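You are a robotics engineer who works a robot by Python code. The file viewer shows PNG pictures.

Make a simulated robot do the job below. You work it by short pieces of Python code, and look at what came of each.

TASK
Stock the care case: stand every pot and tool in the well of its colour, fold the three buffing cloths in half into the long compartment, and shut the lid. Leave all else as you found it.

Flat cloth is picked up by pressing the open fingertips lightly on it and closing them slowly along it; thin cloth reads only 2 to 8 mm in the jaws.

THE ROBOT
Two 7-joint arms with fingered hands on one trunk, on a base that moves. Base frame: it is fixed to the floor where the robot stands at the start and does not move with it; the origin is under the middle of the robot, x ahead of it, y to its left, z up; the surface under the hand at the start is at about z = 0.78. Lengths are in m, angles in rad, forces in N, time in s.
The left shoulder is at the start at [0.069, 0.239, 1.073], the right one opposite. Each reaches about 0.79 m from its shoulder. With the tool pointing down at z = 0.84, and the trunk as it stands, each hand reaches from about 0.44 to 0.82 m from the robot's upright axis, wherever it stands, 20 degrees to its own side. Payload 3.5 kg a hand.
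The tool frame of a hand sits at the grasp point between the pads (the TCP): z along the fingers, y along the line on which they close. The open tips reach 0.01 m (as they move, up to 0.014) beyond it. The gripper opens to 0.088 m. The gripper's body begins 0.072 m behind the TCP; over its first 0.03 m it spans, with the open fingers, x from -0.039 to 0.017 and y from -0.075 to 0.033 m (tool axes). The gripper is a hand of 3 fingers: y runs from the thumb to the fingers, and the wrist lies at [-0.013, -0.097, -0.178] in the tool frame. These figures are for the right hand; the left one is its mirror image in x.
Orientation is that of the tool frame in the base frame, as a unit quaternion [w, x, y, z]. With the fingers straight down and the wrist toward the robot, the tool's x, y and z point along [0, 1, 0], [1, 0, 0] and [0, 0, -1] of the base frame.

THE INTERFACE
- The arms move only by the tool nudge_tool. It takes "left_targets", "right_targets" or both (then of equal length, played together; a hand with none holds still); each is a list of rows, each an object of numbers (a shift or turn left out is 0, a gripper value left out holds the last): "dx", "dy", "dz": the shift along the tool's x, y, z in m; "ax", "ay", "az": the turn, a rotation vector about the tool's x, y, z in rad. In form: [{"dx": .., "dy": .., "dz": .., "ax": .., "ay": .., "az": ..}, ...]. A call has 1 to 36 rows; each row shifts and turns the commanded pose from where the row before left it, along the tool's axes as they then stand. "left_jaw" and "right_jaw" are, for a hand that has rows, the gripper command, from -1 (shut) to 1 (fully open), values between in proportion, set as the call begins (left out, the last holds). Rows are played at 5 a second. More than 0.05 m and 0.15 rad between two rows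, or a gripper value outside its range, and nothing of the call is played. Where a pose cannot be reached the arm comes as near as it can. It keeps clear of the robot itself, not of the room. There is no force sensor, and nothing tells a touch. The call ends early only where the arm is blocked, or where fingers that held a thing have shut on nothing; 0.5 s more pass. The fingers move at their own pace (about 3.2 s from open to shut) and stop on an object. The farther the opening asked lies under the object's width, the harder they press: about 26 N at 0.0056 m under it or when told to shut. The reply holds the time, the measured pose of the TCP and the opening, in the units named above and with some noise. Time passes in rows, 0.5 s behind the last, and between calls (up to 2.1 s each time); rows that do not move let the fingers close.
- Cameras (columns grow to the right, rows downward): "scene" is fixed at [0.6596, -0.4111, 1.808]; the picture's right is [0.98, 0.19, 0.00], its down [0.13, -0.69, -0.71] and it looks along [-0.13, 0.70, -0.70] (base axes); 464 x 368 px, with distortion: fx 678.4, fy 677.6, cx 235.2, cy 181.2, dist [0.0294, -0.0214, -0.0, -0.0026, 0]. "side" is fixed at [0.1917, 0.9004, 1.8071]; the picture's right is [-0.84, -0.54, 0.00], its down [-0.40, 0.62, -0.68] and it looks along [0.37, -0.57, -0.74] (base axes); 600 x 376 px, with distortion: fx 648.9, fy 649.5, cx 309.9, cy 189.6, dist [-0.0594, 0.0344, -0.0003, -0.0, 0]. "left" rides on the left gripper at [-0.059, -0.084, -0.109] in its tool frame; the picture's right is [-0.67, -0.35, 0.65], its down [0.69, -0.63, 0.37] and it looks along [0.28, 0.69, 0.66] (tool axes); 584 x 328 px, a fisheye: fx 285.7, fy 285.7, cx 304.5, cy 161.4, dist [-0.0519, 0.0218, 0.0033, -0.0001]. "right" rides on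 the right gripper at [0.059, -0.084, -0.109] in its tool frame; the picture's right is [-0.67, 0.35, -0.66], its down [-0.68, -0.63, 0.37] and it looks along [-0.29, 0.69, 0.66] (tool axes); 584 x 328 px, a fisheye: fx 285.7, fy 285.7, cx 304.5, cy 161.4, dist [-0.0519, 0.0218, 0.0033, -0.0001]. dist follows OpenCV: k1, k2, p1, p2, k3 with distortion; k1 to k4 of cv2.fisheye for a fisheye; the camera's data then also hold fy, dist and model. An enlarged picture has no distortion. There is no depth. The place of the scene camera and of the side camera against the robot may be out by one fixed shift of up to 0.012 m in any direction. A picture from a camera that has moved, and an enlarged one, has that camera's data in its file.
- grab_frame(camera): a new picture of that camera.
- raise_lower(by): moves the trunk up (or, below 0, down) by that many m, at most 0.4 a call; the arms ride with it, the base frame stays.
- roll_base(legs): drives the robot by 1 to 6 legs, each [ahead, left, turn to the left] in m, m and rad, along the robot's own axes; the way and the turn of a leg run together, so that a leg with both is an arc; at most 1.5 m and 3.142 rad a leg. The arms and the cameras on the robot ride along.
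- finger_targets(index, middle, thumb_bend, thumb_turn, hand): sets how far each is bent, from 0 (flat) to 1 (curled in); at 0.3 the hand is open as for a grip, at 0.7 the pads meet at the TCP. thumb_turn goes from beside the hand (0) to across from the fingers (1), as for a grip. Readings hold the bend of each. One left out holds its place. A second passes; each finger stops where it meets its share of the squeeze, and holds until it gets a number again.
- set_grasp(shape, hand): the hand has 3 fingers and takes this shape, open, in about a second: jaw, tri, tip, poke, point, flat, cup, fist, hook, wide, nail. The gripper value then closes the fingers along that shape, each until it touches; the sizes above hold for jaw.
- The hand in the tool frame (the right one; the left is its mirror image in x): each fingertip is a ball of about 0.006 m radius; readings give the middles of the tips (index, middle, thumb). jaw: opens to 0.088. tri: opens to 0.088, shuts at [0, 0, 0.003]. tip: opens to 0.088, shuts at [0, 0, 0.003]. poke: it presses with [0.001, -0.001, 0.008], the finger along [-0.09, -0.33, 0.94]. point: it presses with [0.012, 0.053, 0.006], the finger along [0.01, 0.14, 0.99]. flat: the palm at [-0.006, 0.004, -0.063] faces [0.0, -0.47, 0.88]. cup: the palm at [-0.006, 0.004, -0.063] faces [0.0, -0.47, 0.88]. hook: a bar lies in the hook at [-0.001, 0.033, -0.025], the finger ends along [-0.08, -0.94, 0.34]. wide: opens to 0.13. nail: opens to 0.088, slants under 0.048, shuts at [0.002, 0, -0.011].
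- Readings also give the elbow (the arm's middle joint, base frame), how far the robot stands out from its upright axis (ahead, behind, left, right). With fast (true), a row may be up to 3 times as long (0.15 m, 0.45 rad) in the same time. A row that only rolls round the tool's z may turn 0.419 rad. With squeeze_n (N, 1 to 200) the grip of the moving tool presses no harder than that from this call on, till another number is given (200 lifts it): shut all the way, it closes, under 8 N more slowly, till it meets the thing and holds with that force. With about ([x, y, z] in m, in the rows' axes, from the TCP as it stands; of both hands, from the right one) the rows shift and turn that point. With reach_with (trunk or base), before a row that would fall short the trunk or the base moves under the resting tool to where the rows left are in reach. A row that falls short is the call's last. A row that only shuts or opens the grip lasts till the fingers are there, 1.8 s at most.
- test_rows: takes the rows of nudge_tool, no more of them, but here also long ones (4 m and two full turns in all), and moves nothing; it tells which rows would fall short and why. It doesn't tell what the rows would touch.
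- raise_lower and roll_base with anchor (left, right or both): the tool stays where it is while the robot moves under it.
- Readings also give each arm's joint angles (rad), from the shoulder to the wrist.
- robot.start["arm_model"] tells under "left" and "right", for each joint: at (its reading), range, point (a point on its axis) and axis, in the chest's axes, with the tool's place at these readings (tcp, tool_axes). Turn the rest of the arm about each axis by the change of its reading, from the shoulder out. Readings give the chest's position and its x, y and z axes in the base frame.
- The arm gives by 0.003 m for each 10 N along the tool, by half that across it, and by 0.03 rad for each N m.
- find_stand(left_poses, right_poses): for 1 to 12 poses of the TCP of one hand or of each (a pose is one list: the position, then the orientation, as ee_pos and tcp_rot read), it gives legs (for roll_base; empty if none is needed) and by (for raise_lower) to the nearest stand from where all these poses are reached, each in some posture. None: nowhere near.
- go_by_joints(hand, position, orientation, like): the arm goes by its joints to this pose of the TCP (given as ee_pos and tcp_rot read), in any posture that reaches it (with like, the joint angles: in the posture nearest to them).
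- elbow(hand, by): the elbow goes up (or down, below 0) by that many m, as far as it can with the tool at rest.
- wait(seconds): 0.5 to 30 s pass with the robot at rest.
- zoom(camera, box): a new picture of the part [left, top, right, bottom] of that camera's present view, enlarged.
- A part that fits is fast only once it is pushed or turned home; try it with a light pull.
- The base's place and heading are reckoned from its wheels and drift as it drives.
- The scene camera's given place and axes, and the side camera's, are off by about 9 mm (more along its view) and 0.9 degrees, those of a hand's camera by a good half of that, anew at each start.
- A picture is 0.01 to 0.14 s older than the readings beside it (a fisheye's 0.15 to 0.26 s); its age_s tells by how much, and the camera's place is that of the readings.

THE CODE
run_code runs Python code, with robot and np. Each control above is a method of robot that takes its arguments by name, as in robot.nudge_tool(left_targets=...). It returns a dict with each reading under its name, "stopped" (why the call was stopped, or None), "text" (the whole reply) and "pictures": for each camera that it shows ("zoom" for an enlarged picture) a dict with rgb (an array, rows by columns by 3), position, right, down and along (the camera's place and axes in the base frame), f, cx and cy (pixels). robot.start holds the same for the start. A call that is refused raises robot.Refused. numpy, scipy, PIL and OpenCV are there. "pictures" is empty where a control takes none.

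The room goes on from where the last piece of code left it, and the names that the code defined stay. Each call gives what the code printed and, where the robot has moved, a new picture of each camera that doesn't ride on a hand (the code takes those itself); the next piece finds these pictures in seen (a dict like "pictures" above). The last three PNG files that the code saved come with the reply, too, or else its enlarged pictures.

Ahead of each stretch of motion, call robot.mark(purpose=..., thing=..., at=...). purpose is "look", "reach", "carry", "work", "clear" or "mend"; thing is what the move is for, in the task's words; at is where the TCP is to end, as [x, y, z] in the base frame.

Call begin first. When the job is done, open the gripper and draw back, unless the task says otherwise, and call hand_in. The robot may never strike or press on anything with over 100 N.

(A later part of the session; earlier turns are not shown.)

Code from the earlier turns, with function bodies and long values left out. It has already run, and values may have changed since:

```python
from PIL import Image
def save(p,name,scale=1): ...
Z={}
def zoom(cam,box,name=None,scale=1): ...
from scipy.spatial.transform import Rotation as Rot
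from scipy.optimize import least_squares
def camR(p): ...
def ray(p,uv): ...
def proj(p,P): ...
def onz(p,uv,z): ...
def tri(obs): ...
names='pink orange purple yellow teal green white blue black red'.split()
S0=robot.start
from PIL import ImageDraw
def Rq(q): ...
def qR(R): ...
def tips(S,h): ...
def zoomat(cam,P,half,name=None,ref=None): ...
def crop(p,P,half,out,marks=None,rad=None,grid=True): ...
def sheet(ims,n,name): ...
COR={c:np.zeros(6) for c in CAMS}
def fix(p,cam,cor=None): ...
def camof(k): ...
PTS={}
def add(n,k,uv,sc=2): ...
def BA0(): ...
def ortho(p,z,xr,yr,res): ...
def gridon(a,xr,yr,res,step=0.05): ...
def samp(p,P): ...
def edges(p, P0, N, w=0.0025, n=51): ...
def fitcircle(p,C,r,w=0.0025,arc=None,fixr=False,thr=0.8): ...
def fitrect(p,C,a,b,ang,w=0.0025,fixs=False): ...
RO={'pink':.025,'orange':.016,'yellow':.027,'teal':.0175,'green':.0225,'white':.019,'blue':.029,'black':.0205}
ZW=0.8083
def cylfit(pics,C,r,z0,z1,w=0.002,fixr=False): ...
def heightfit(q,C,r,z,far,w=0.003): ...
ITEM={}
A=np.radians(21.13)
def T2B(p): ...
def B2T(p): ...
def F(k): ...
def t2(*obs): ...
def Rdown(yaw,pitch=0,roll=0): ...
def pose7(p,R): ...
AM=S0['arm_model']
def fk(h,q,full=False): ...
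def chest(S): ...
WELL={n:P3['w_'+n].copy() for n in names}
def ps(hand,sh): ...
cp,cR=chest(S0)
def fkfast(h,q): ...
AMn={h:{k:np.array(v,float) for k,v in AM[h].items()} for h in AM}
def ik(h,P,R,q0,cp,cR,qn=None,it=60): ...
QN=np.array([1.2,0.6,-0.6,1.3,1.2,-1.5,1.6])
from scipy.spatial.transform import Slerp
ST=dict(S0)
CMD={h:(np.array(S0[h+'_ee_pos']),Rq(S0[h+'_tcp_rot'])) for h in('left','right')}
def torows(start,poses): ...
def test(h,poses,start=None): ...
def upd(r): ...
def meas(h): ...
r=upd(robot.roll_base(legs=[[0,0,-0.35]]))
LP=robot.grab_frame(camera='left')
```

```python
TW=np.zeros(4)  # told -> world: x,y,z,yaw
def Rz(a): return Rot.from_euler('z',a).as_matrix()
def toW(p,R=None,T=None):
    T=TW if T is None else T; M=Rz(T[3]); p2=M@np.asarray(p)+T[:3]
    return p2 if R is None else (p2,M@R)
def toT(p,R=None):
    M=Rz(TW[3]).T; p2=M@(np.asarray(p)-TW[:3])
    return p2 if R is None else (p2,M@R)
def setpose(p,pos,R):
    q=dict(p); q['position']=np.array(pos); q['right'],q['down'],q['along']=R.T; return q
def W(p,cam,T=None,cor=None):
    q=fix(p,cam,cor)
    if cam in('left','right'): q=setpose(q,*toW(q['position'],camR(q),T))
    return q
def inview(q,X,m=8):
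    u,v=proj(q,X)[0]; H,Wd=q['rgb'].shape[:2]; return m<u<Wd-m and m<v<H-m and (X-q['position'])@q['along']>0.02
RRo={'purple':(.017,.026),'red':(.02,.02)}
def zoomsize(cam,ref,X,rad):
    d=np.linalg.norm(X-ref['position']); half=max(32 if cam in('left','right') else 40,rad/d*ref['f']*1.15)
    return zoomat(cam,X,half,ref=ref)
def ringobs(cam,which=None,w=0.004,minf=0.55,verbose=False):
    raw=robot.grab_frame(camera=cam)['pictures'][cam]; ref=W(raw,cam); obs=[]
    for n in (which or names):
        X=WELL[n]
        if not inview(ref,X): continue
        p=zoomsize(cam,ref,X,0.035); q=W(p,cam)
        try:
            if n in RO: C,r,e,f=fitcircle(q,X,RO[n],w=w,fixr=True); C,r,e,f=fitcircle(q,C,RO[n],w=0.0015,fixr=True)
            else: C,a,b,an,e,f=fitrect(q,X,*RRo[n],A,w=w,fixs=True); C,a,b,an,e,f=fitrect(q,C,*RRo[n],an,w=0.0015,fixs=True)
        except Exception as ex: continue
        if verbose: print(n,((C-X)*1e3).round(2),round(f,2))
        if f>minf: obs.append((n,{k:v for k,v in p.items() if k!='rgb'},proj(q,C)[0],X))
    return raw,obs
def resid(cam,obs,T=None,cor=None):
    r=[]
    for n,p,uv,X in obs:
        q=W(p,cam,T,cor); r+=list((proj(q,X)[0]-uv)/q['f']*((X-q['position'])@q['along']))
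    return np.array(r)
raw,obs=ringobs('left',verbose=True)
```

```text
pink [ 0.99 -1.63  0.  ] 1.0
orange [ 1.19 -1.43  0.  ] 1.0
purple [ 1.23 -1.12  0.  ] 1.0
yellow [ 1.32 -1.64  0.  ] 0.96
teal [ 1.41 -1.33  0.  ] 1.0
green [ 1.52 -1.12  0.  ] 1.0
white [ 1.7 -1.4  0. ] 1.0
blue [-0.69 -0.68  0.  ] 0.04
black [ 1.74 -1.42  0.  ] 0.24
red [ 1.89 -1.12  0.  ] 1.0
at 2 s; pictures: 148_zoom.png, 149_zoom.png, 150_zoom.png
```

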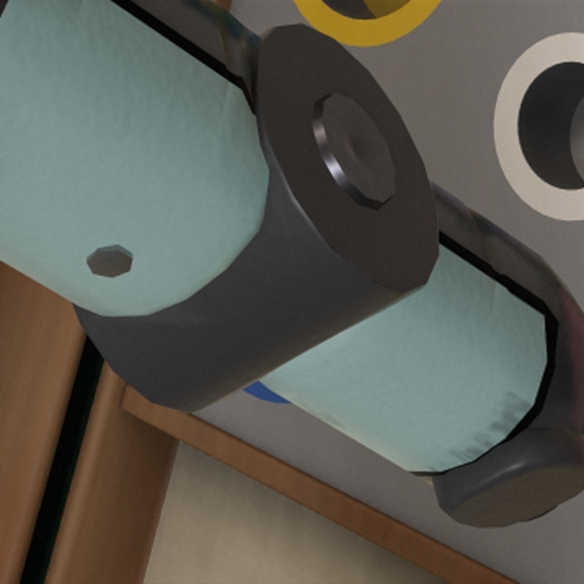

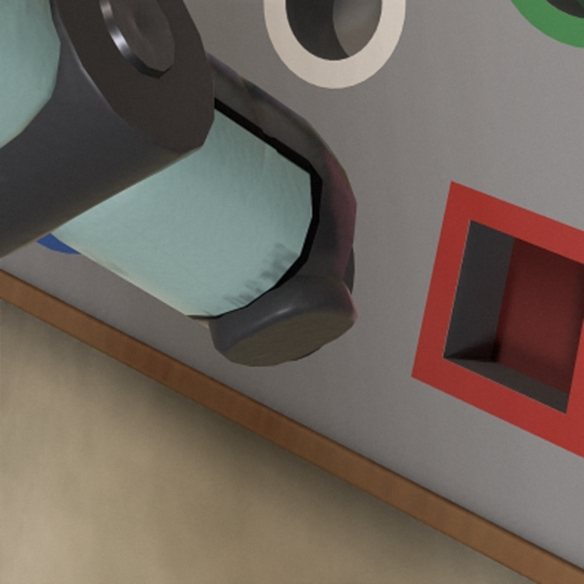

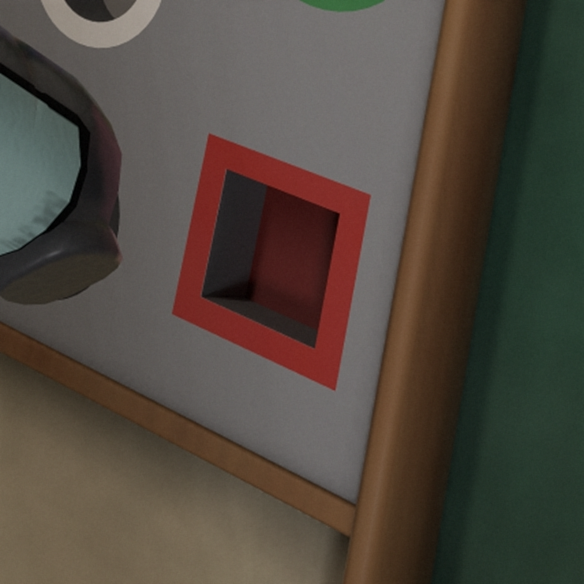

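```python
s=least_squares(lambda x:np.r_[resid('left',obs,np.r_[x[0],x[1],0,x[2]])],[0,0,0]); TW=np.r_[s.x[0],s.x[1],0,s.x[2]]; print(TW,np.abs(s.fun).max())
LOG=[('left',dict(ST),obs)]
CMD={h:meas(h) for h in('left','right')}
def dense(keys,rad=0.03):
    # keys: list of (p,R[,corner radius]); rounded polyline with slerped orientation
    P=[np.array(k[0],float) for k in keys]; n=len(P)
    Rs=Rot.from_matrix([k[1] for k in keys]); sl=Slerp(range(n),Rs)
    L=[np.linalg.norm(P[i+1]-P[i]) for i in range(n-1)]
    lin=lambda s:P[min(int(s),n-2)]+(s-min(int(s),n-2))*(P[min(int(s),n-2)+1]-P[min(int(s),n-2)])
    S=np.linspace(0,n-1,200*(n-1)+1); out=np.array([lin(s) for s in S])
    for i in range(1,n-1):
        r=keys[i][2] if len(keys[i])>2 else rad
        if r<=0 or L[i-1]<1e-6 or L[i]<1e-6: continue
        a=min(r/L[i-1],0.5 if i>1 else 1); b=min(r/L[i],0.5 if i<n-2 else 1); m=(S>=i-a)&(S<=i+b); t=((S[m]-(i-a))/(a+b))[:,None]
        out[m]=(1-t)**2*lin(i-a)+2*t*(1-t)*P[i]+t**2*lin(i+b)
    return out,sl(S)
def timeit(paths,v=0.04,w=0.13,acc=0.012,v0=0.012,v1=0.008):
    ds=np.max([np.maximum(np.linalg.norm(np.diff(P,axis=0),axis=1),(R[:-1].inv()*R[1:]).magnitude()*v/w) for P,R in paths],0)+1e-9
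    s=np.r_[0,np.cumsum(ds)]; Lt=s[-1]; sm=(s[1:]+s[:-1])/2
    vel=np.minimum(v,np.minimum(np.sqrt(v0**2+2*acc*sm),np.sqrt(v1**2+2*acc*(Lt-sm))))
    t=np.r_[0,np.cumsum(ds/vel)]; n=max(1,int(np.ceil(t[-1]-1e-6))); idx=np.interp(np.arange(1,n+1)/n*t[-1],t,np.arange(len(t)))
    out=[]
    for P,R in paths:
        sl=Slerp(np.arange(len(P)),R); out.append([(np.array([np.interp(i,np.arange(len(P)),P[:,k]) for k in range(3)]),sl(i).as_matrix()) for i in idx])
    return out
def plan(h,keys,**kw):
    rad=kw.pop('rad',0.03)
    return timeit([dense([CMD[h]]+[toT(k[0],k[1])+tuple(k[2:]) for k in keys],rad)],**kw)[0]
def jaw(w): return float(np.clip(2*w/0.088-1,-1,1))
def play(pl,w=None,check=True,**kw):
    # pl: {hand: poses (told frame)}
    args={h+'_targets':torows(CMD[h],ps) for h,ps in pl.items()}
    if check:
        t=robot.test_rows(**args)['text']
        if 'every row is in reach' not in t: raise RuntimeError(t)
    if w is not None:
        for h in pl: args[h+'_jaw']=jaw(w[h] if isinstance(w,dict) else w)
    r=upd(robot.nudge_tool(**args,**kw))
    for h,ps in pl.items():
        CMD[h]=ps[-1]; p,R=meas(h)
        print(h,len(ps),'rows t',ST['time_s'],'tcpT',B2T(toW(p)),'err mm',((p-CMD[h][0])*1e3).round(1),'rot',Rot.from_matrix(R@CMD[h][1].T).as_rotvec().round(3),'w',ST[h+'_width'],'elbow',ST[h+'_elbow'])
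    if r.get('stopped'): print(r['text']); raise RuntimeError('stopped')
    return r
def go(h,keys,w=None,squeeze_n=None,**kw):
    return play({h:plan(h,keys,**kw)},w,**({'squeeze_n':squeeze_n} if squeeze_n else {}))
ZG=0.819
# clearance of fingertips to the other items for each yaw
def clear(n,yaw,left,open_extra=0.008):
    c=ITEM[n]['c']; R=Rdown(yaw); hw=ITEM[n]['r']+open_extra+0.008; best=9
    for x,y in[(-0.007,hw),(0.007,hw),(-0.002,-hw),(0.009,hw+0.006),(-0.009,hw+0.006)]:
        p=c+(R@[x,y,0])[:2]
        for m in left:
            if m!=n: best=min(best,np.linalg.norm(p-ITEM[m]['c'])-{'red':.0184,'purple':.0215}.get(m,ITEM[m]['r'])-0.008)
    return best
order=['blue','yellow','pink','black','white','teal','orange','red','green','purple']
for i,n in enumerate(order): print(n,[round(clear(n,np.radians(y),order[i:])*1e3) for y in(-56,-32,-20,-10,0,10,21)])
c=ITEM['blue']['c']; Rg=Rdown(np.radians(10))
robot.mark(purpose='reach',thing='blue pot',at=[0.559,0.113,0.819])
go('left',[(np.r_[c-(Rg@[0.002,0.0005,0])[:2],0.93],Rg,0.06),(np.r_[c-(Rg@[0.002,0.0005,0])[:2],0.853],Rg)],w=0.062)
print(ST['left_joint angles'],ST['chest position'],ST['left_fingertips'])
LP=robot.grab_frame(camera='left'); save(LP['pictures']['left'],'l.png',2)
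```

```text
[-0.0003 -0.0009  0.      0.0039] 0.00022550845441186978
blue [-4, 4, 12, 14, 12, 13, 17]
yellow [25, 24, 18, 11, 5, 2, 1]
pink [31, 43, 51, 58, 65, 71, 67]
black [50, 38, 32, 27, 24, 21, 20]
white [12, 18, 24, 28, 33, 38, 43]
teal [34, 41, 35, 30, 26, 22, 19]
orange [82, 95, 100, 96, 92, 88, 84]
red [12, 21, 27, 34, 40, 45, 45]
green [91, 78, 72, 68, 65, 63, 62]
purple [9000, 9000, 9000, 9000, 9000, 9000, 9000]
left 11 rows t 4.9 tcpT [ 0.5601 -0.0987  0.8551] err mm [-0.8 -0.8  2.1] rot [ 0.004 -0.001  0.003] w 0.0611 elbow [0.389, 0.33, 1.2]
[-0.916, 2.417, 0.895, 2.152, 1.353, -1.279, 2.34] [0.0415, -0.014, 1.0748] [[-0.0053, 0.0364, 0.0031], [0.0086, 0.0372, 0.0033], [0.0002, -0.0381, 0.002]]
at 5 s; pictures: scene, side, l.png
```

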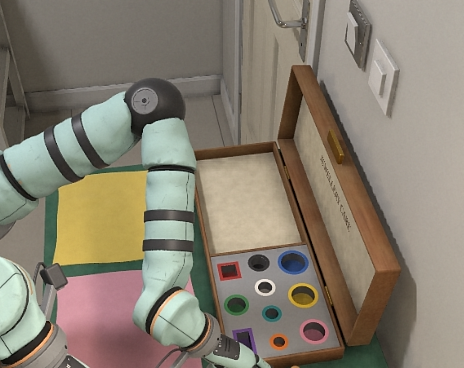

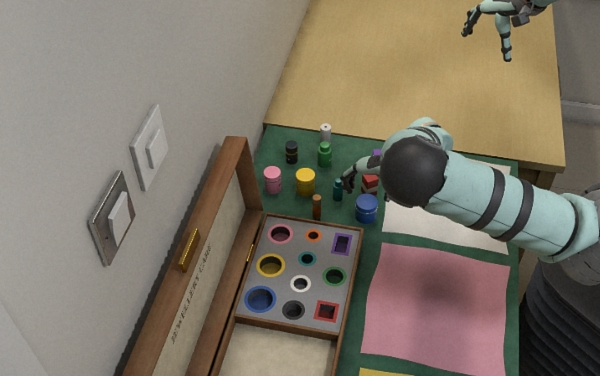

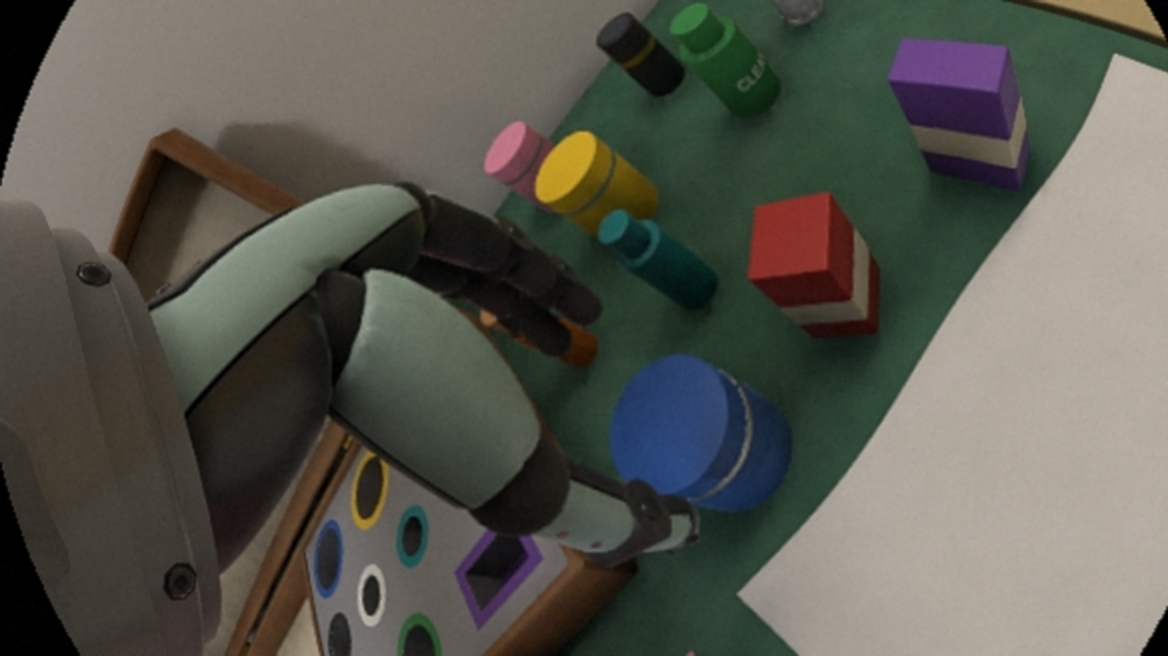

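```python
def mount(h,S,p):
    P,R=np.array(S[h+'_ee_pos']),Rq(S[h+'_tcp_rot']); return R.T@(p['position']-P),R.T@camR(p)
print(mount('left',S0,S0['pictures']['left'])); print(mount('left',LOG[0][1],LOG[0][2][0][1])); print(mount('left',ST,LP['pictures']['left']))
raw=robot.grab_frame(camera='left'); print(raw['text'],raw['taken']); raw=raw['pictures']['left']; print(mount('left',ST,raw),raw['age_s'])
print(mount('right',S0,S0['pictures']['right']))
for n in('yellow','pink','black','white'):
    c=ITEM[n]['c']; print(n,test('left',[toT([*c,0.9],Rdown(-0.2)),toT([*c,0.819],Rdown(-0.2))])['text'])
for n in('blue','pink','red'):
    c=WELL[n][:2]; print(n,test('left',[toT([*c,0.9],Rdown(A)),toT([*c,0.824],Rdown(A))])['text'])
raw,obs=ringobs('left',verbose=True)
def circ3(C,r,z,n=60):
    t=np.linspace(0,2*np.pi,n); return np.c_[C[0]+r*np.cos(t),C[1]+r*np.sin(t),np.full(n,z)]
def overlay(q,curves,scale=1,col='red'):
    im=Image.fromarray(q['rgb']); im=im.resize((int(im.width*scale),int(im.height*scale)),Image.BICUBIC); d=ImageDraw.Draw(im)
    for cv in curves:
        uv=(proj(q,cv)+.5)*scale-.5
        for a,b in uv: d.point((a,b),fill=col); d.point((a+1,b),fill=col)
    return im
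ref=W(raw,'left'); ims=[]
for n in('blue','teal','yellow','green'):
    it=ITEM[n]; q=W(zoomsize('left',ref,np.r_[it['c'],0.805],0.04),'left')
    ims.append(overlay(q,[circ3(it['c'],it['r'],0.781),circ3(it['c'],it['r'],it['top'])],0.9))
sheet(ims,2,'chk.png')
```

```text
(array([-0.059 , -0.0834, -0.1096]), array([[-0.6692,  0.6865,  0.2844],
       [-0.3513, -0.6295,  0.6931],
       [ 0.6548,  0.3639,  0.6624]]))
(array([-0.0591, -0.0834, -0.1096]), array([[-0.6692,  0.6859,  0.2859],
       [-0.3492, -0.6298,  0.6938],
       [ 0.6559,  0.3645,  0.661 ]]))
(array([-0.0588, -0.0836, -0.1097]), array([[-0.6692,  0.6868,  0.2837],
       [-0.3508, -0.6285,  0.6942],
       [ 0.655 ,  0.365 ,  0.6616]]))
taken 
(array([-0.0588, -0.0836, -0.1097]), array([[-0.6692,  0.6868,  0.2837],
       [-0.3508, -0.6285,  0.6942],
       [ 0.655 ,  0.365 ,  0.6616]])) 0.21
(array([ 0.0592, -0.0836, -0.109 ]), array([[-0.6711, -0.6844, -0.2848],
       [ 0.3484, -0.6303,  0.6938],
       [-0.6544,  0.3664,  0.6615]]))
yellow left hand would fall short: row 2 (row 2: joint 1, 2 at its end (1 is at the shoulder); short by 0.006 m and 0.0 rad; another posture of the arm reaches the last pose; with reach_with the robot looks for a place from which the rows are in reach)
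left fingertips at the last pose, as now bent (base frame): [[0.738, 0.105, 0.818], [0.741, 0.118, 0.818], [0.666, 0.125, 0.819]]
pink left hand would fall short: row 2 (row 2: joint 1, 2 at its end (1 is at the shoulder); short by 0.081 m and 0.0 rad; another posture of the arm reaches the last pose; with reach_with the robot looks for a place from which the rows are in reach)
left fingertips at the last pose, as now bent (base frame): [[0.799, 0.138, 0.818], [0.802, 0.152, 0.818], [0.727, 0.158, 0.819]]
black left hand would fall short: row 1, 2 (row 1: joint 1, 2 at its end (1 is at the shoulder); short by 0.081 m and 0.122 rad; another posture of the arm reaches the last pose; with reach_with the robot looks for a place from which the rows are in reach)
left fingertips at the last pose, as now bent (base frame): [[0.812, 0.047, 0.818], [0.815, 0.061, 0.818], [0.739, 0.067, 0.819]]
white left hand would fall short: row 1, 2 (row 1: joint 1, 2 at its end (1 is at the shoulder); short by 0.128 m and 0.209 rad; another posture of the arm reaches the last pose; with reach_with the robot looks for a place from which the rows are in reach)
left fingertips at the last pose, as now bent (base frame): [[0.778, -0.039, 0.818], [0.781, -0.026, 0.818], [0.705, -0.019, 0.819]]
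blue every row is in reach
left fingertips at the last pose, as now bent (base frame): [[0.648, 0.414, 0.823], [0.643, 0.427, 0.823], [0.576, 0.392, 0.824]]
pink every row is in reach
left fingertips at the last pose, as now bent (base frame): [[0.703, 0.271, 0.823], [0.698, 0.284, 0.823], [0.631, 0.249, 0.824]]
red every row is in reach
left fingertips at the last pose, as now bent (base frame): [[0.534, 0.371, 0.823], [0.529, 0.384, 0.823], [0.462, 0.349, 0.824]]
pink [2.1  0.09 0.  ] 0
orange [-2.4  -0.52  0.  ] 0.11
purple [ 1.41 -0.01  0.  ] 0.74
yellow [ 1.79 -0.37  0.  ] 0.77
teal [ 1.59 -0.16  0.  ] 1.0
white [ 1.48 -0.23  0.  ] 1.0
blue [ 1.63 -0.71  0.  ] 0.73
at 5 s; pictures: scene, side, chk.png
```

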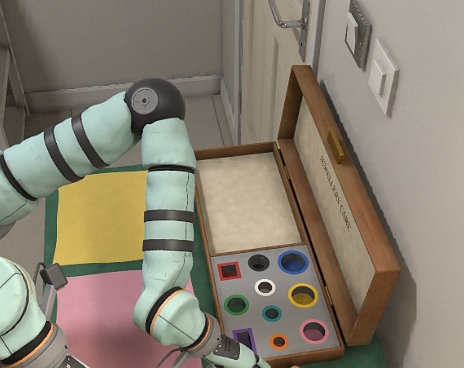

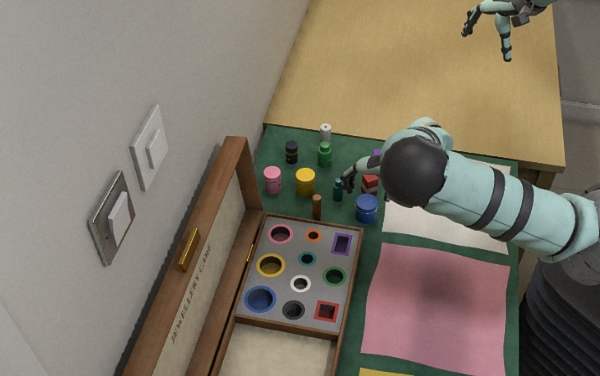

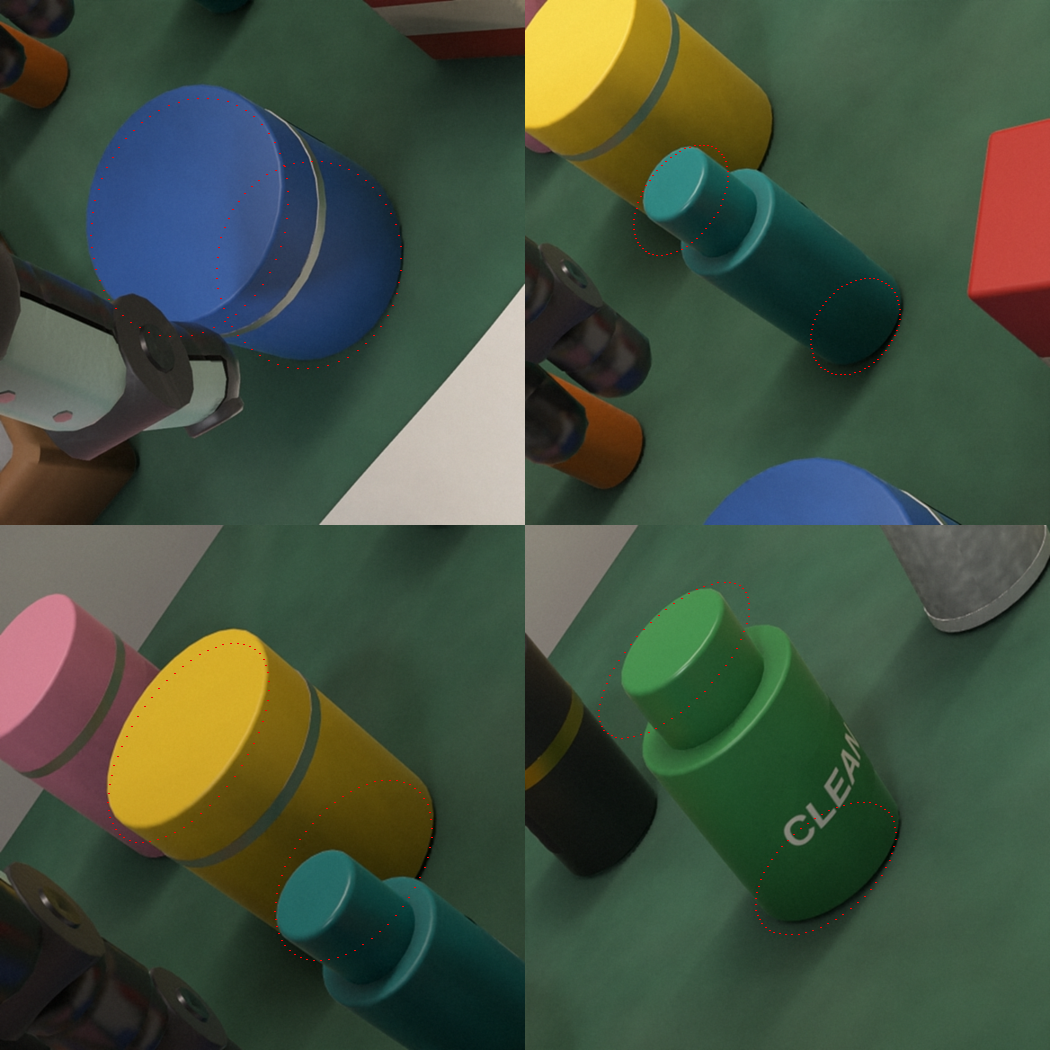

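```python
LOG.append(('left',dict(ST),obs))
def ballfit(q,X,dirv,r=0.006,span=1.2,w=0.0015):
    c=X-q['position']; c/=np.linalg.norm(c); e1=dirv-(dirv@c)*c; e1/=np.linalg.norm(e1); e2=np.cross(c,e1)
    t=np.linspace(-span,span,40); N=np.outer(np.cos(t),e1)+np.outer(np.sin(t),e2); X=X.copy()
    for ww in(w,w/2):
        off,g=edges(q,X+r*N,N,ww); Q=np.c_[np.cos(t),np.sin(t)]*(r+off)[:,None]
        s=least_squares(lambda x:np.hypot(Q[:,0]-x[0],Q[:,1]-x[1])-x[2],[0,0,r],loss='cauchy',f_scale=0.0001)
        X+=s.x[0]*e1+s.x[1]*e2; r=s.x[2]
    return X,r,np.median(np.abs(s.fun)),X+r*N
ims=[];TIPOBS=[]
for S,p in[(S0,Z['ft_left_left_0']),(ST,zoomsize('left',fix(raw,'left'),tips(ST,'left')[:2].mean(0),0.02))]:
    q=fix(p,'left'); R=Rq(S['left_tcp_rot']); cv=[]
    for k in(0,1):
        X=tips(S,'left')[k]; X2,r,e,pts=ballfit(q,X,R@[0,-0.3,1]); print(k,((X2-X)@R*1e3).round(2),r,e); cv.append(pts); TIPOBS.append((p,proj(q,X2)[0],X))
    ims.append(overlay(q,cv))
sheet(ims,2,'chk.png')
```

```text
0 [-0.46  0.08  0.12] 0.005735367029692978 3.109040384063162e-05
1 [-0.11  0.01  0.06] 0.005793795407363256 4.420755609714109e-05
0 [ 0.69  0.14 -0.48] 0.0059701185967955695 4.6203558026913175e-05
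1 [ 1.01 -0.45 -0.07] 0.005802644366401922 6.314464637511468e-05
at 5 s; pictures: chk.png
```

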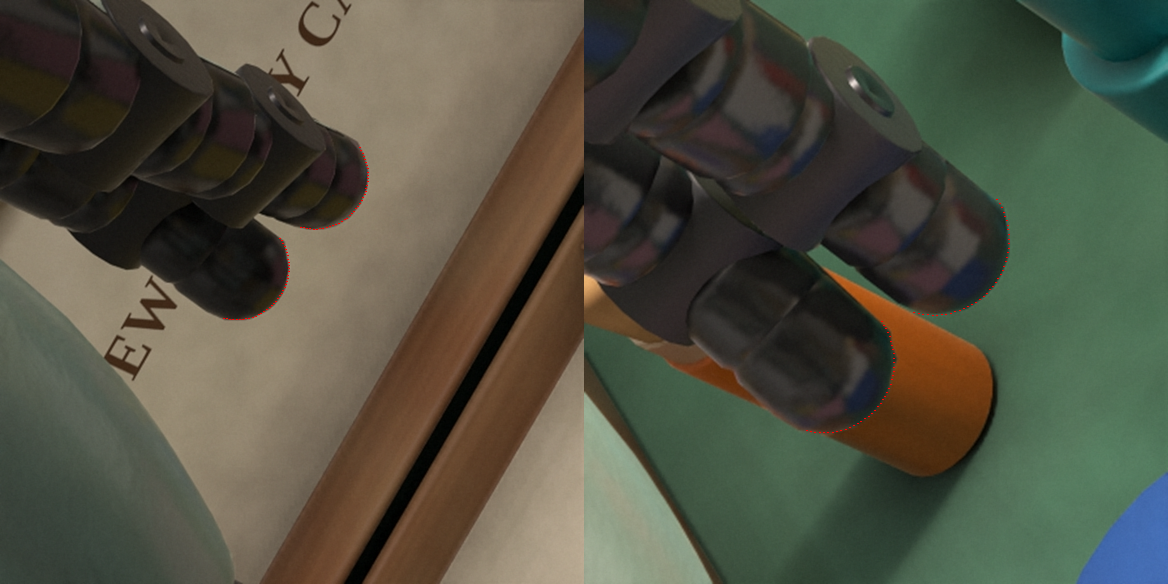

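```python
obs0=[(n,{k:v for k,v in PTS['w_'+n][2][1].items() if k!='rgb'},PTS['w_'+n][2][2],WELL[n]) for n in names]
COR0={k:v.copy() for k,v in COR.items()}
def refine(views,verbose=True):
    global TW
    nv=len(views)
    def res(x):
        cor=x[:6]; T=x[6:10]; T0=x[10:14]; r=list(cor[:3]/0.006)+list(cor[3:]/0.008)+list(T0/[.0008,.0008,.0008,.0015])+[(T[2]-T0[2])/0.0003]
        for p,uv,X in TIPOBS:
            q=fix(p,'left',cor); r+=list((proj(q,X)[0]-uv)/q['f']*((X-q['position'])@q['along'])/0.0005)
        for i,(o,first) in enumerate(views):
            e=x[14+6*i:20+6*i]; r+=list(e[:3]/0.0005)+list(e[3:]/0.0015)
            r+=list(resid('left',o,T0 if first else T,cor+e)/0.0001)
        return np.array(r)
    s=least_squares(res,np.r_[COR['left'],TW,np.zeros(4+6*nv)],x_scale=0.001)
    if verbose: print('rms',np.sqrt(np.mean(s.fun**2)),'cor',s.x[:6],'T',s.x[6:10],'T0',s.x[10:14]); print(s.x[14:].reshape(-1,6)*1e3)
    COR['left']=s.x[:6].copy(); TW=s.x[6:10].copy()
VIEWS=[(obs0,True),(LOG[0][2],False),(LOG[1][2],False)]
refine(VIEWS)
def itemfit(qs,C,r,zb,zs=(0.004,0.028),w=0.0025,tilt=False,usez=False,verbose=False):
    # bottom-centre of an upright cylinder from side outlines and the near bottom arc
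    x=np.array([C[0],C[1],zb,0,0.]); x0=x.copy()
    for ww in(w,w*.5,0.0008):
        rows=[];b=[];cur=[];gid=[]
        for iq,q in enumerate(qs):
            o=q['position']; d=x[:2]-o[:2]; D=np.linalg.norm(d); a=np.arctan2(-d[1],-d[0]); hs=np.linspace(zs[0],zs[1],20); cv=[]
            for sg in(1,-1):
                t=a+sg*np.arccos(r/D); N=np.array([np.cos(t),np.sin(t),0])
                P=x[:3]+r*N+np.outer(hs,[x[3],x[4],1]); off,g=edges(q,P,np.tile(N,(20,1)),ww); m=g>0.4
                rows+=[[N[0],N[1],0,N[0]*h,N[1]*h] for h in hs[m]]; b+=list(off[m]); cv.append(P); gid+=[(iq,sg)]*m.sum()
            t=a+np.linspace(-1.1,1.1,24); Nr=np.c_[np.cos(t),np.sin(t),0*t]; re=0.0008
            Cc=x[:3]+(r-re)*Nr+[0,0,re]; Cc[:,2]-=(r-re)*(Nr[:,0]*x[3]+Nr[:,1]*x[4])
            N=np.cross(np.c_[-np.sin(t),np.cos(t),0*t],Cc-o); N/=np.linalg.norm(N,axis=1,keepdims=True); N*=np.sign(-N[:,2:3])
            P=Cc+re*N; off,g=edges(q,P,N,ww); m=g>0.4
            if not (usez=='noarc'): rows+=[[*n,0,0] for n in N[m]]; b+=list(off[m]); gid+=[(iq,0)]*m.sum()
            cv.append(P); cur.append(cv)
        Am=np.array(rows); b=np.array(b)
        pw=np.array([1e-2,1e-2,(0.05 if usez is True else 30),0.003 if tilt else 10,0.003 if tilt else 10])
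        s=least_squares(lambda dx:np.r_[Am@dx-b,pw*(x+dx-x0)],np.zeros(5),loss='cauchy',f_scale=0.00015,x_scale=[1,1,1,30,30]); x=x+s.x
    e=s.fun[:-5]
    if verbose: print({g:round(float(np.mean([abs(ee)<0.0002 for ee,gg in zip(e,gid) if gg==g])),2) for g in sorted(set(gid))})
    return x,np.mean(np.abs(e)<0.0002),cur
ref=W(raw,'left'); ims=[]
for n in('blue','teal','yellow','green'):
    it=ITEM[n]; q=W(zoomsize('left',ref,np.r_[it['c'],0.805],0.04),'left')
    x,f,cur=itemfit([q],it['c'],it['r'],0.781,verbose=True); print(n,((x[:2]-it['c'])*1e3).round(2),f)
    ims.append(overlay(q,cur[0]+[circ3(it['c'],it['r'],it['top'])],0.8))
sheet(ims,2,'chk.png')
```

```text
rms 0.5266518587273221 cor [ 0.0037  0.0067  0.0001 -0.0022 -0.0024 -0.0059] T [-0.0009 -0.0006 -0.0002  0.0046] T0 [-0.0004 -0.0003 -0.0001  0.0005]
[[ 0.0094 -0.067  -0.2812 -0.1356 -0.0098 -0.3149]
 [-0.0307 -0.2817 -0.1933  1.4611  0.2038  0.5519]
 [ 0.1512  0.2889  0.4365 -1.1994 -0.049  -0.3672]]
{(0, -1): 0.05, (0, 0): 0.62, (0, 1): 0.9}
blue [ 0.46 -1.36] 0.53125
{(0, -1): 1.0, (0, 0): 0.46, (0, 1): 0.9}
teal [ 0.04 -1.31] 0.765625
{(0, -1): 0.95, (0, 0): 0.7, (0, 1): 1.0}
yellow [ 1.14 -0.92] 0.873015873015873
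{(0, -1): 1.0, (0, 0): 0.75, (0, 1): 0.3}
green [ 1.49 -1.44] 0.6875
at 5 s; pictures: chk.png
```

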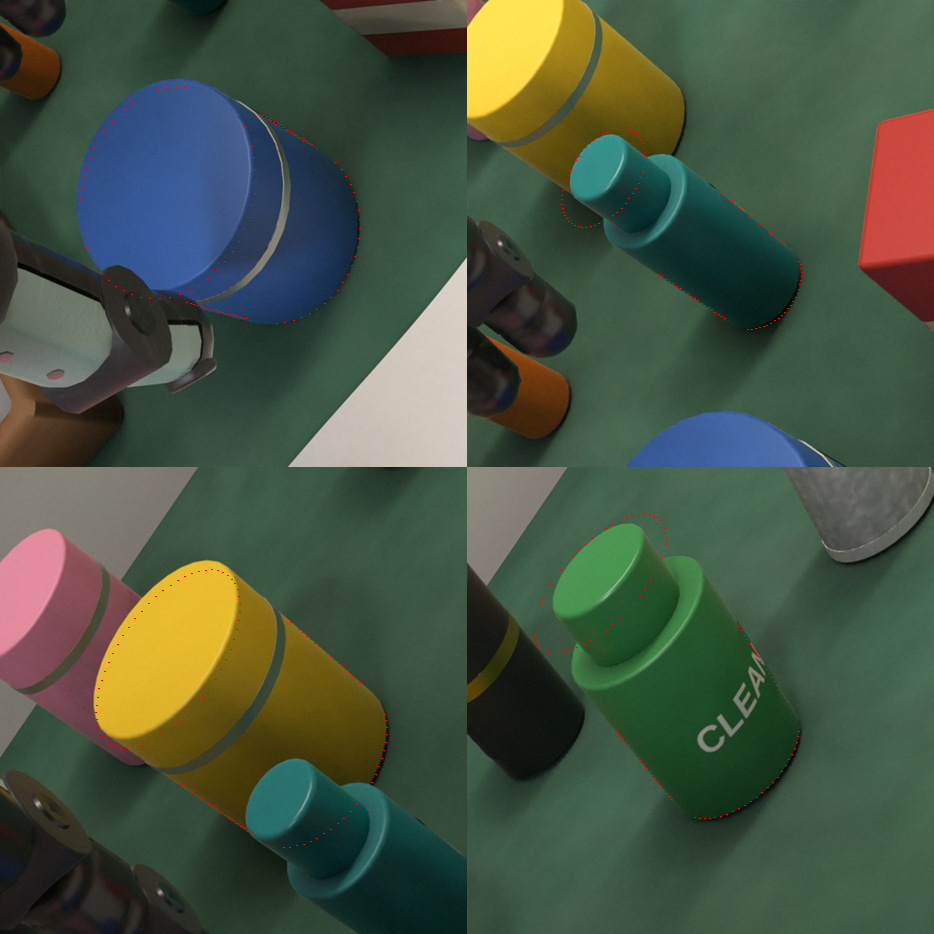

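```python
def sync():
    for h in('left','right'): CMD[h]=meas(h)
_go=go
def go(h,keys,**kw):
    sync(); return _go(h,keys,**kw)
def grip(h,w,n=1,**kw):
    sync(); return play({k:[CMD[k]]*n for k in ([h] if isinstance(h,str) else h)},w,check=False,**kw)
GOFF=np.array([0.0018,0.0005,0])
def gp(c,R,z): return np.r_[np.array(c)[:2]-(R@GOFF)[:2],z]
c=ITEM['blue']['c']+[0.0005,-0.0014]
go('left',[(gp(c,Rg,0.840),Rg,0.01),(gp(c,Rg,ZG),Rg)],v=0.02,v1=0.005)
grip('left',0.0,squeeze_n=10)
print(ST['left_fingertips'],ST['left_bend'])
raw=robot.grab_frame(camera='left')['pictures']['left']; ref=W(raw,'left')
q=W(zoomsize('left',ref,np.r_[c,0.805],0.045),'left')
x,f,cur=itemfit([q],c,0.022,0.781,zs=(0.004,0.02),verbose=True); P,R=toW(*meas('left')); print(x,f,R.T@(x[:3]-P))
overlay(q,cur[0],1.5).save('chk.png')
```

```text
left 3 rows t 5.9 tcpT [ 0.5607 -0.0997  0.8192] err mm [-0.4 -0.4  0.2] rot [-0.004  0.001 -0.004] w 0.0611 elbow [0.402, 0.315, 1.187]
left 1 rows t 7.6 tcpT [ 0.5607 -0.0997  0.819 ] err mm [ 0.   0.  -0.2] rot [0. 0. 0.] w 0.0385 elbow [0.402, 0.315, 1.187]
[[-0.0051, 0.0244, 0.0031], [0.0094, 0.0252, 0.003], [-0.0001, -0.0263, 0.0033]] [0.53, 0.53, 0.53, 1.0]
{(0, -1): 0.53, (0, 0): 0.62, (0, 1): 0.9}
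[ 0.5595  0.1121  0.781  -0.      0.    ] 0.6885245901639344 [0.003  0.0011 0.038 ]
at 8 s; pictures: scene, side, chk.png
```

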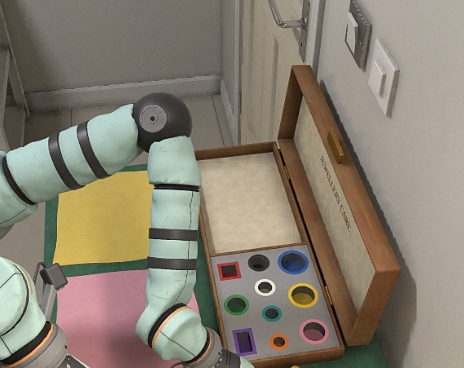

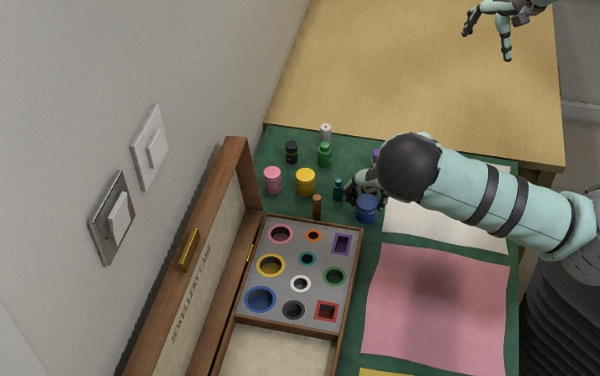

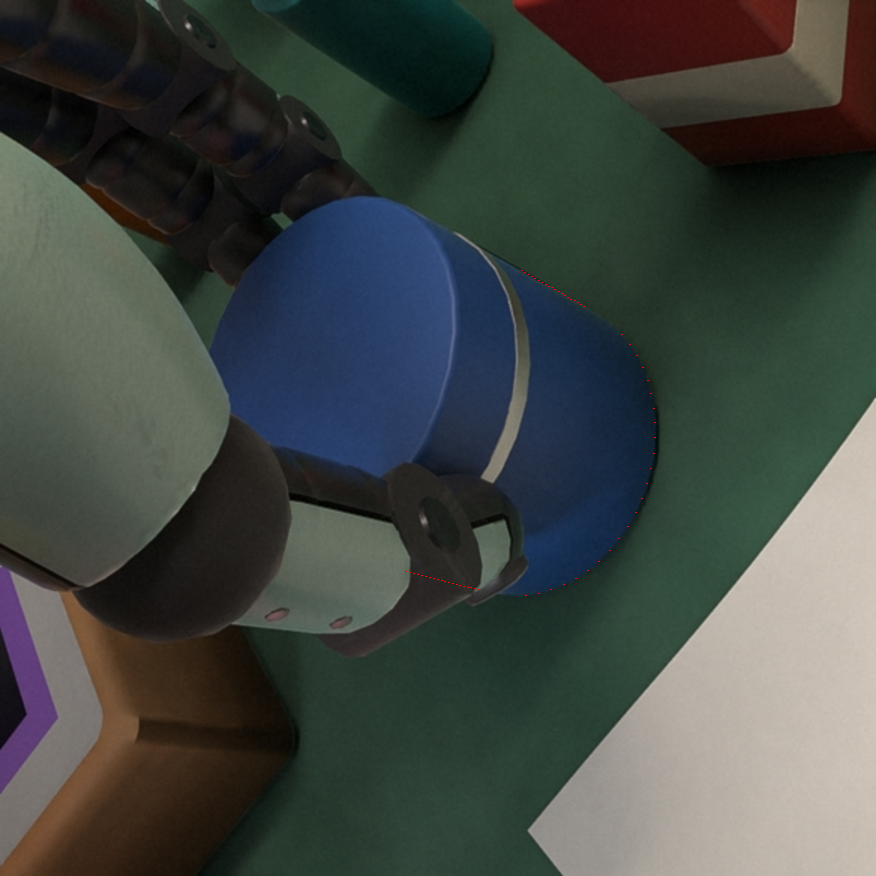

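```python
HOLD=R.T@(x[:3]-P)
def over(n,R,zb): return np.r_[WELL[n][:2],zb]-R@HOLD
robot.mark(purpose='carry',thing='blue pot',at=[0.611,0.408,0.824])
P,R=toW(*meas('left'))
go('left',[(P+[0,0,0.065],Rg,0.035),(over('blue',Rg,0.846),Rg,0.025),(over('blue',Rg,ZW+0.004),Rg)],v1=0.005)
print(ST['left_joint angles'],ST['chest position'])
def hovercheck(n,cams=('scene','side','left'),zs=(0.004,0.02),use=('scene','side')):
    P,R=toW(*meas('left')); B=P+R@HOLD; qs={}
    for c in cams:
        ref=W(robot.grab_frame(camera=c)['pictures'][c],c); qs[c]=W(zoomsize(c,ref,B+[0,0,0.008],0.04),c)
    r=ITEM[n]['r']; ims=[]; out={}
    for c in cams:
        q=qs[c]; C,_,e,f=fitcircle(q,WELL[n],RO[n],w=0.002,fixr=True); out[c]=(C-WELL[n],f)
        if f>0.2: qs[c]=q=setpose(q,q['position']-(C-WELL[n]),camR(q))
        x,ff,cur=itemfit([q],B,r,B[2],zs=zs,verbose=False); print(c,'ring shift',((C-WELL[n])*1e3).round(2)[:2],round(f,2),'item-well',((x[:2]-WELL[n][:2])*1e3).round(2),round(ff,2))
    x,f,cur=itemfit([qs[c] for c in cams],B,r,B[2],zs=zs,tilt=True,usez=True,verbose=True)
    print('ALL item-well mm',((x[:2]-WELL[n][:2])*1e3).round(2),'z',x[2].round(4),'tilt',x[3:].round(3),round(f,2),'kin',((B-WELL[n])*1e3).round(2))
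    for c,cv in zip(cams,cur):
        q=qs[c]; half=int(q['f']*0.04/((B-q['position'])@q['along'])); u,v=proj(q,B+[0,0,.008])[0]; s=250/half
        im=overlay(q,cv+[circ3(WELL[n],RO[n]-.006,ZW)],s); ims.append(im.crop((int(u*s-250),int(v*s-250),int(u*s+250),int(v*s+250))))
    sheet(ims,3,'chk.png'); return x,qs
x,qs=hovercheck('blue')
```

```text
left 12 rows t 10.6 tcpT [0.7149 0.1585 0.85  ] err mm [-0.4  0.7 -0.3] rot [ 0.    -0.003  0.003] w 0.0367 elbow [0.251, 0.48, 1.124]
[-0.766, 1.684, 0.656, 1.766, 1.403, -0.853, 1.112] [0.041, -0.0128, 1.0752]
scene ring shift [0.08 0.06] 0.71 item-well [-1.29 -0.78] 0.66
side ring shift [0.16 0.03] 0.67 item-well [-1.53  0.45] 0.59
left ring shift [0.89 0.54] 0.62 item-well [-1.61 -0.44] 0.8
{(0, -1): 0.4, (0, 0): 0.92, (0, 1): 0.25, (1, -1): 0.55, (1, 0): 0.87, (1, 1): 0.3, (2, -1): 0.15, (2, 0): 1.0, (2, 1): 0.7}
ALL item-well mm [-1.54 -0.23] z 0.8111 tilt [0.035 0.016] 0.59 kin [-0.27  0.73  3.74]
at 11 s; pictures: scene, side, chk.png
```

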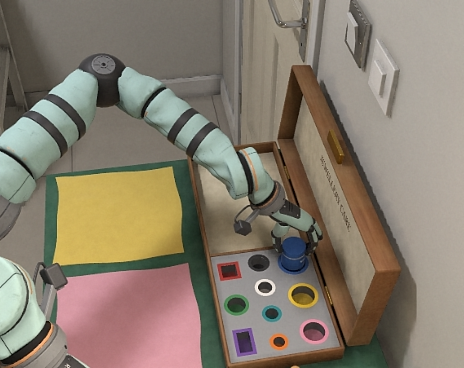

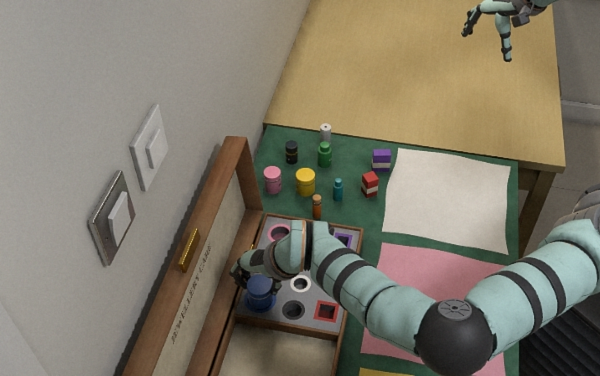

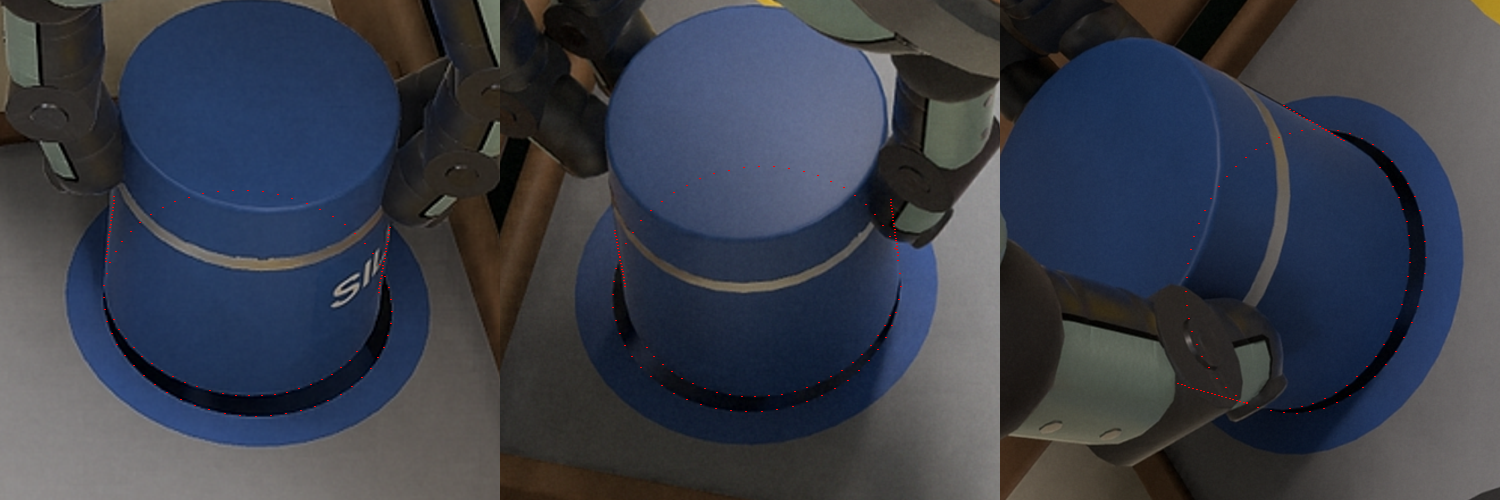

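```python
def itemfit2(qs,x,r,H,rt=None,zs=(0.003,0.03),w=0.002,verbose=False,Hs=None,pw=None):
    # x: bottom centre + tilt; edges: sides, near bottom arc, far top arc
    x=np.r_[np.array(x,float)[:5],H]; x0=x.copy(); rt=rt or r
    for ww in(w,w*.5,0.0007,0.0005):
        rows=[];b=[];cur=[];gid=[]
        ax=np.array([x[3],x[4],1]); ax/=np.linalg.norm(ax)
        for iq,q in enumerate(qs):
            o=q['position']; d=o-x[:3]; e1=d-(d@ax)*ax; D=np.linalg.norm(e1); e1/=D; e2=np.cross(ax,e1); cv=[]
            def put(P,N,top,g_):
                off,g=edges(q,P,N,ww); m=g>0.3; rel=P-x[:3]
                for n_,rl,of in zip(N[m],rel[m],off[m]):
                    rows.append([*n_,n_[0]*rl[2]-n_[2]*rl[0],n_[1]*rl[2]-n_[2]*rl[1],n_[2]*top]); b.append(of); gid.append((iq,g_))
                cv.append(P)
            hs=np.linspace(zs[0],zs[1],20)
            for sg in(1,-1):
                t=sg*np.arccos(r/D); N=np.cos(t)*e1+np.sin(t)*e2; put(x[:3]+r*N+np.outer(hs,ax),np.tile(N,(20,1)),0,'s%d'%sg)
            for top in(0,1):
                t=np.linspace(-1.3,1.3,30)+np.pi*top; Nr=np.outer(np.cos(t),e1)+np.outer(np.sin(t),e2); re=0.0008
                Cc=x[:3]+((rt if top else r)-re)*Nr+ax*(x[5]-re if top else re)
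                N=np.cross(np.cross(ax,Nr),Cc-o); N/=np.linalg.norm(N,axis=1,keepdims=True); N*=np.sign(N@ax)[:,None]*(1 if top else -1)
                put(Cc+re*N,N,top,'top' if top else 'bot')
            cur.append(cv)
        Am=np.array(rows); b=np.array(b); pw_=np.array([1e-2,1e-2,0.05,0.001,0.001,0.1]) if pw is None else np.array(pw)
        s=least_squares(lambda dx:np.r_[Am@dx-b,pw_*(x+dx-x0)],np.zeros(6),loss='cauchy',f_scale=0.00015,x_scale=[1,1,1,30,30,1]); x=x+s.x
    e=s.fun[:-6]
    if verbose: print({g:round(float(np.mean([abs(ee)<0.0002 for ee,gg in zip(e,gid) if gg==g])),1) for g in sorted(set(gid))})
    return x,np.mean(np.abs(e)<0.0002),cur
def show(qs,cur,B,extra=[],name='chk.png',size=450,rad=0.038):
    ims=[]
    for q,cv in zip(qs,cur):
        half=int(q['f']*rad/((B-q['position'])@q['along'])); u,v=proj(q,B)[0]; s=size/2/half
        q=dict(q); q['rgb']=(255*(q['rgb']/255.)**0.75).astype(np.uint8)
        im=overlay(q,list(cv)+extra,s); ims.append(im.crop((int(u*s-size/2),int(v*s-size/2),int(u*s+size/2),int(v*s+size/2))))
    sheet(ims,3,name)
Q=list(qs.values())
x2,f,cur=itemfit2(Q,x,0.022,0.044,verbose=True); print(((x2[:2]-WELL['blue'][:2])*1e3).round(2),x2[2:],f)
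show(Q,cur,x2[:3]+[0,0,0.018]); print(ST['left_fingertips'])
```

```text
{(0, 'bot'): 1.0, (0, 's-1'): 0.8, (0, 's1'): 0.3, (0, 'top'): 0.9, (1, 'bot'): 0.9, (1, 's-1'): 0.7, (1, 's1'): 0.3, (1, 'top'): 0.6, (2, 'bot'): 1.0, (2, 's-1'): 0.4, (2, 's1'): 1.0, (2, 'top'): 0.8}
[-1.15 -0.15] [ 0.8115 -0.0051  0.0103  0.0452] 0.7620689655172413
[[-0.0049, 0.024, 0.0036], [0.0094, 0.0252, 0.003], [-0.0001, -0.0263, 0.0033]]
at 11 s; pictures: chk.png
```

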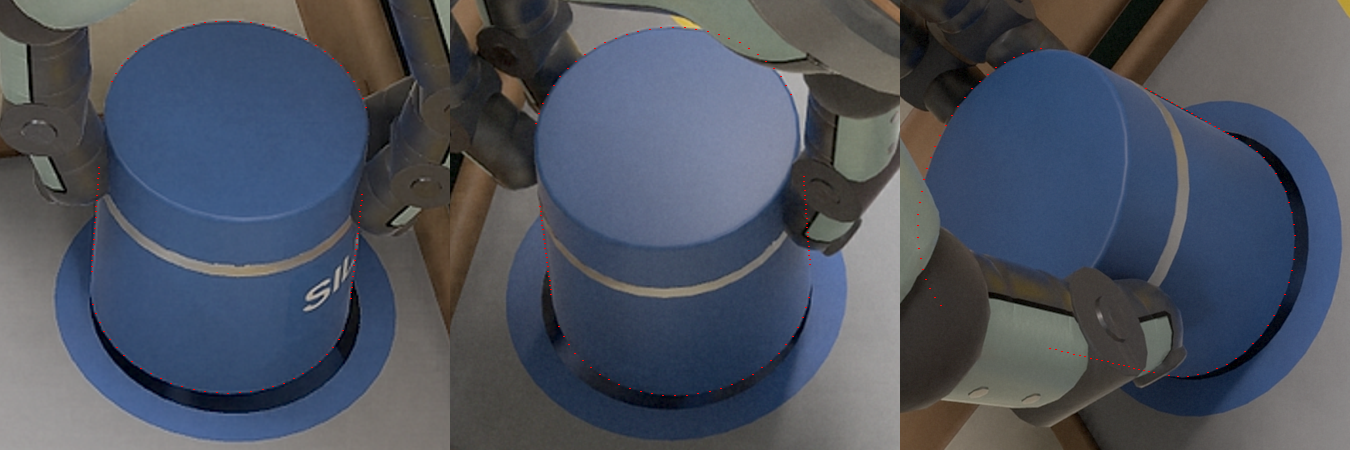

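```python
ZF=0.7863
def lower(n,x,yaw=0.0,dotilt=True):
    sync(); P,R=toW(*meas('left')); B=x[:3].copy(); rv=np.array([x[4],-x[3],0.])
    if np.linalg.norm(rv)<0.012 or not dotilt: rv*=0
    M=Rz(yaw)@Rot.from_rotvec(rv).as_matrix(); R2=M@R; hold=M@(B-P)
    z1=max(ZW+0.0015,B[2]-0.002); zs=[z1,ZW-0.002,ZW-0.008,ZW-0.015,ZF+0.002,ZF]
    ps=[toT(np.r_[WELL[n][:2],z]-hold,R2) for z in zs]
    if np.linalg.norm(B[:2]-WELL[n][:2])>0.0012 or np.linalg.norm(rv)>0.02 or abs(yaw)>0.02: ps=[toT(np.r_[WELL[n][:2],(B[2]+z1)/2]-hold,R2)]+ps
    play({'left':ps})
def seated(n,cams=('scene','side')):
    qs=[]
    for c in cams:
        ref=W(robot.grab_frame(camera=c)['pictures'][c],c); qs.append(W(zoomsize(c,ref,WELL[n]+[0,0,0.012],0.04),c))
    it=ITEM[n]; H=it['top']-0.781
    show(qs,[[circ3(WELL[n],RT_.get(n,it['r']),ZF+H)] for q in qs],WELL[n]+[0,0,0.012],size=400)
RT_={'teal':0.007,'green':0.0105}
ITEM['blue']['top']=0.826
lower('blue',x2); seated('blue')
```

```text
left 6 rows t 12.1 tcpT [0.7163 0.1577 0.8256] err mm [ 0.5 -0.4  0.8] rot [-0. -0.  0.] w 0.0362 elbow [0.264, 0.474, 1.129]
at 12 s; pictures: scene, side, chk.png
```

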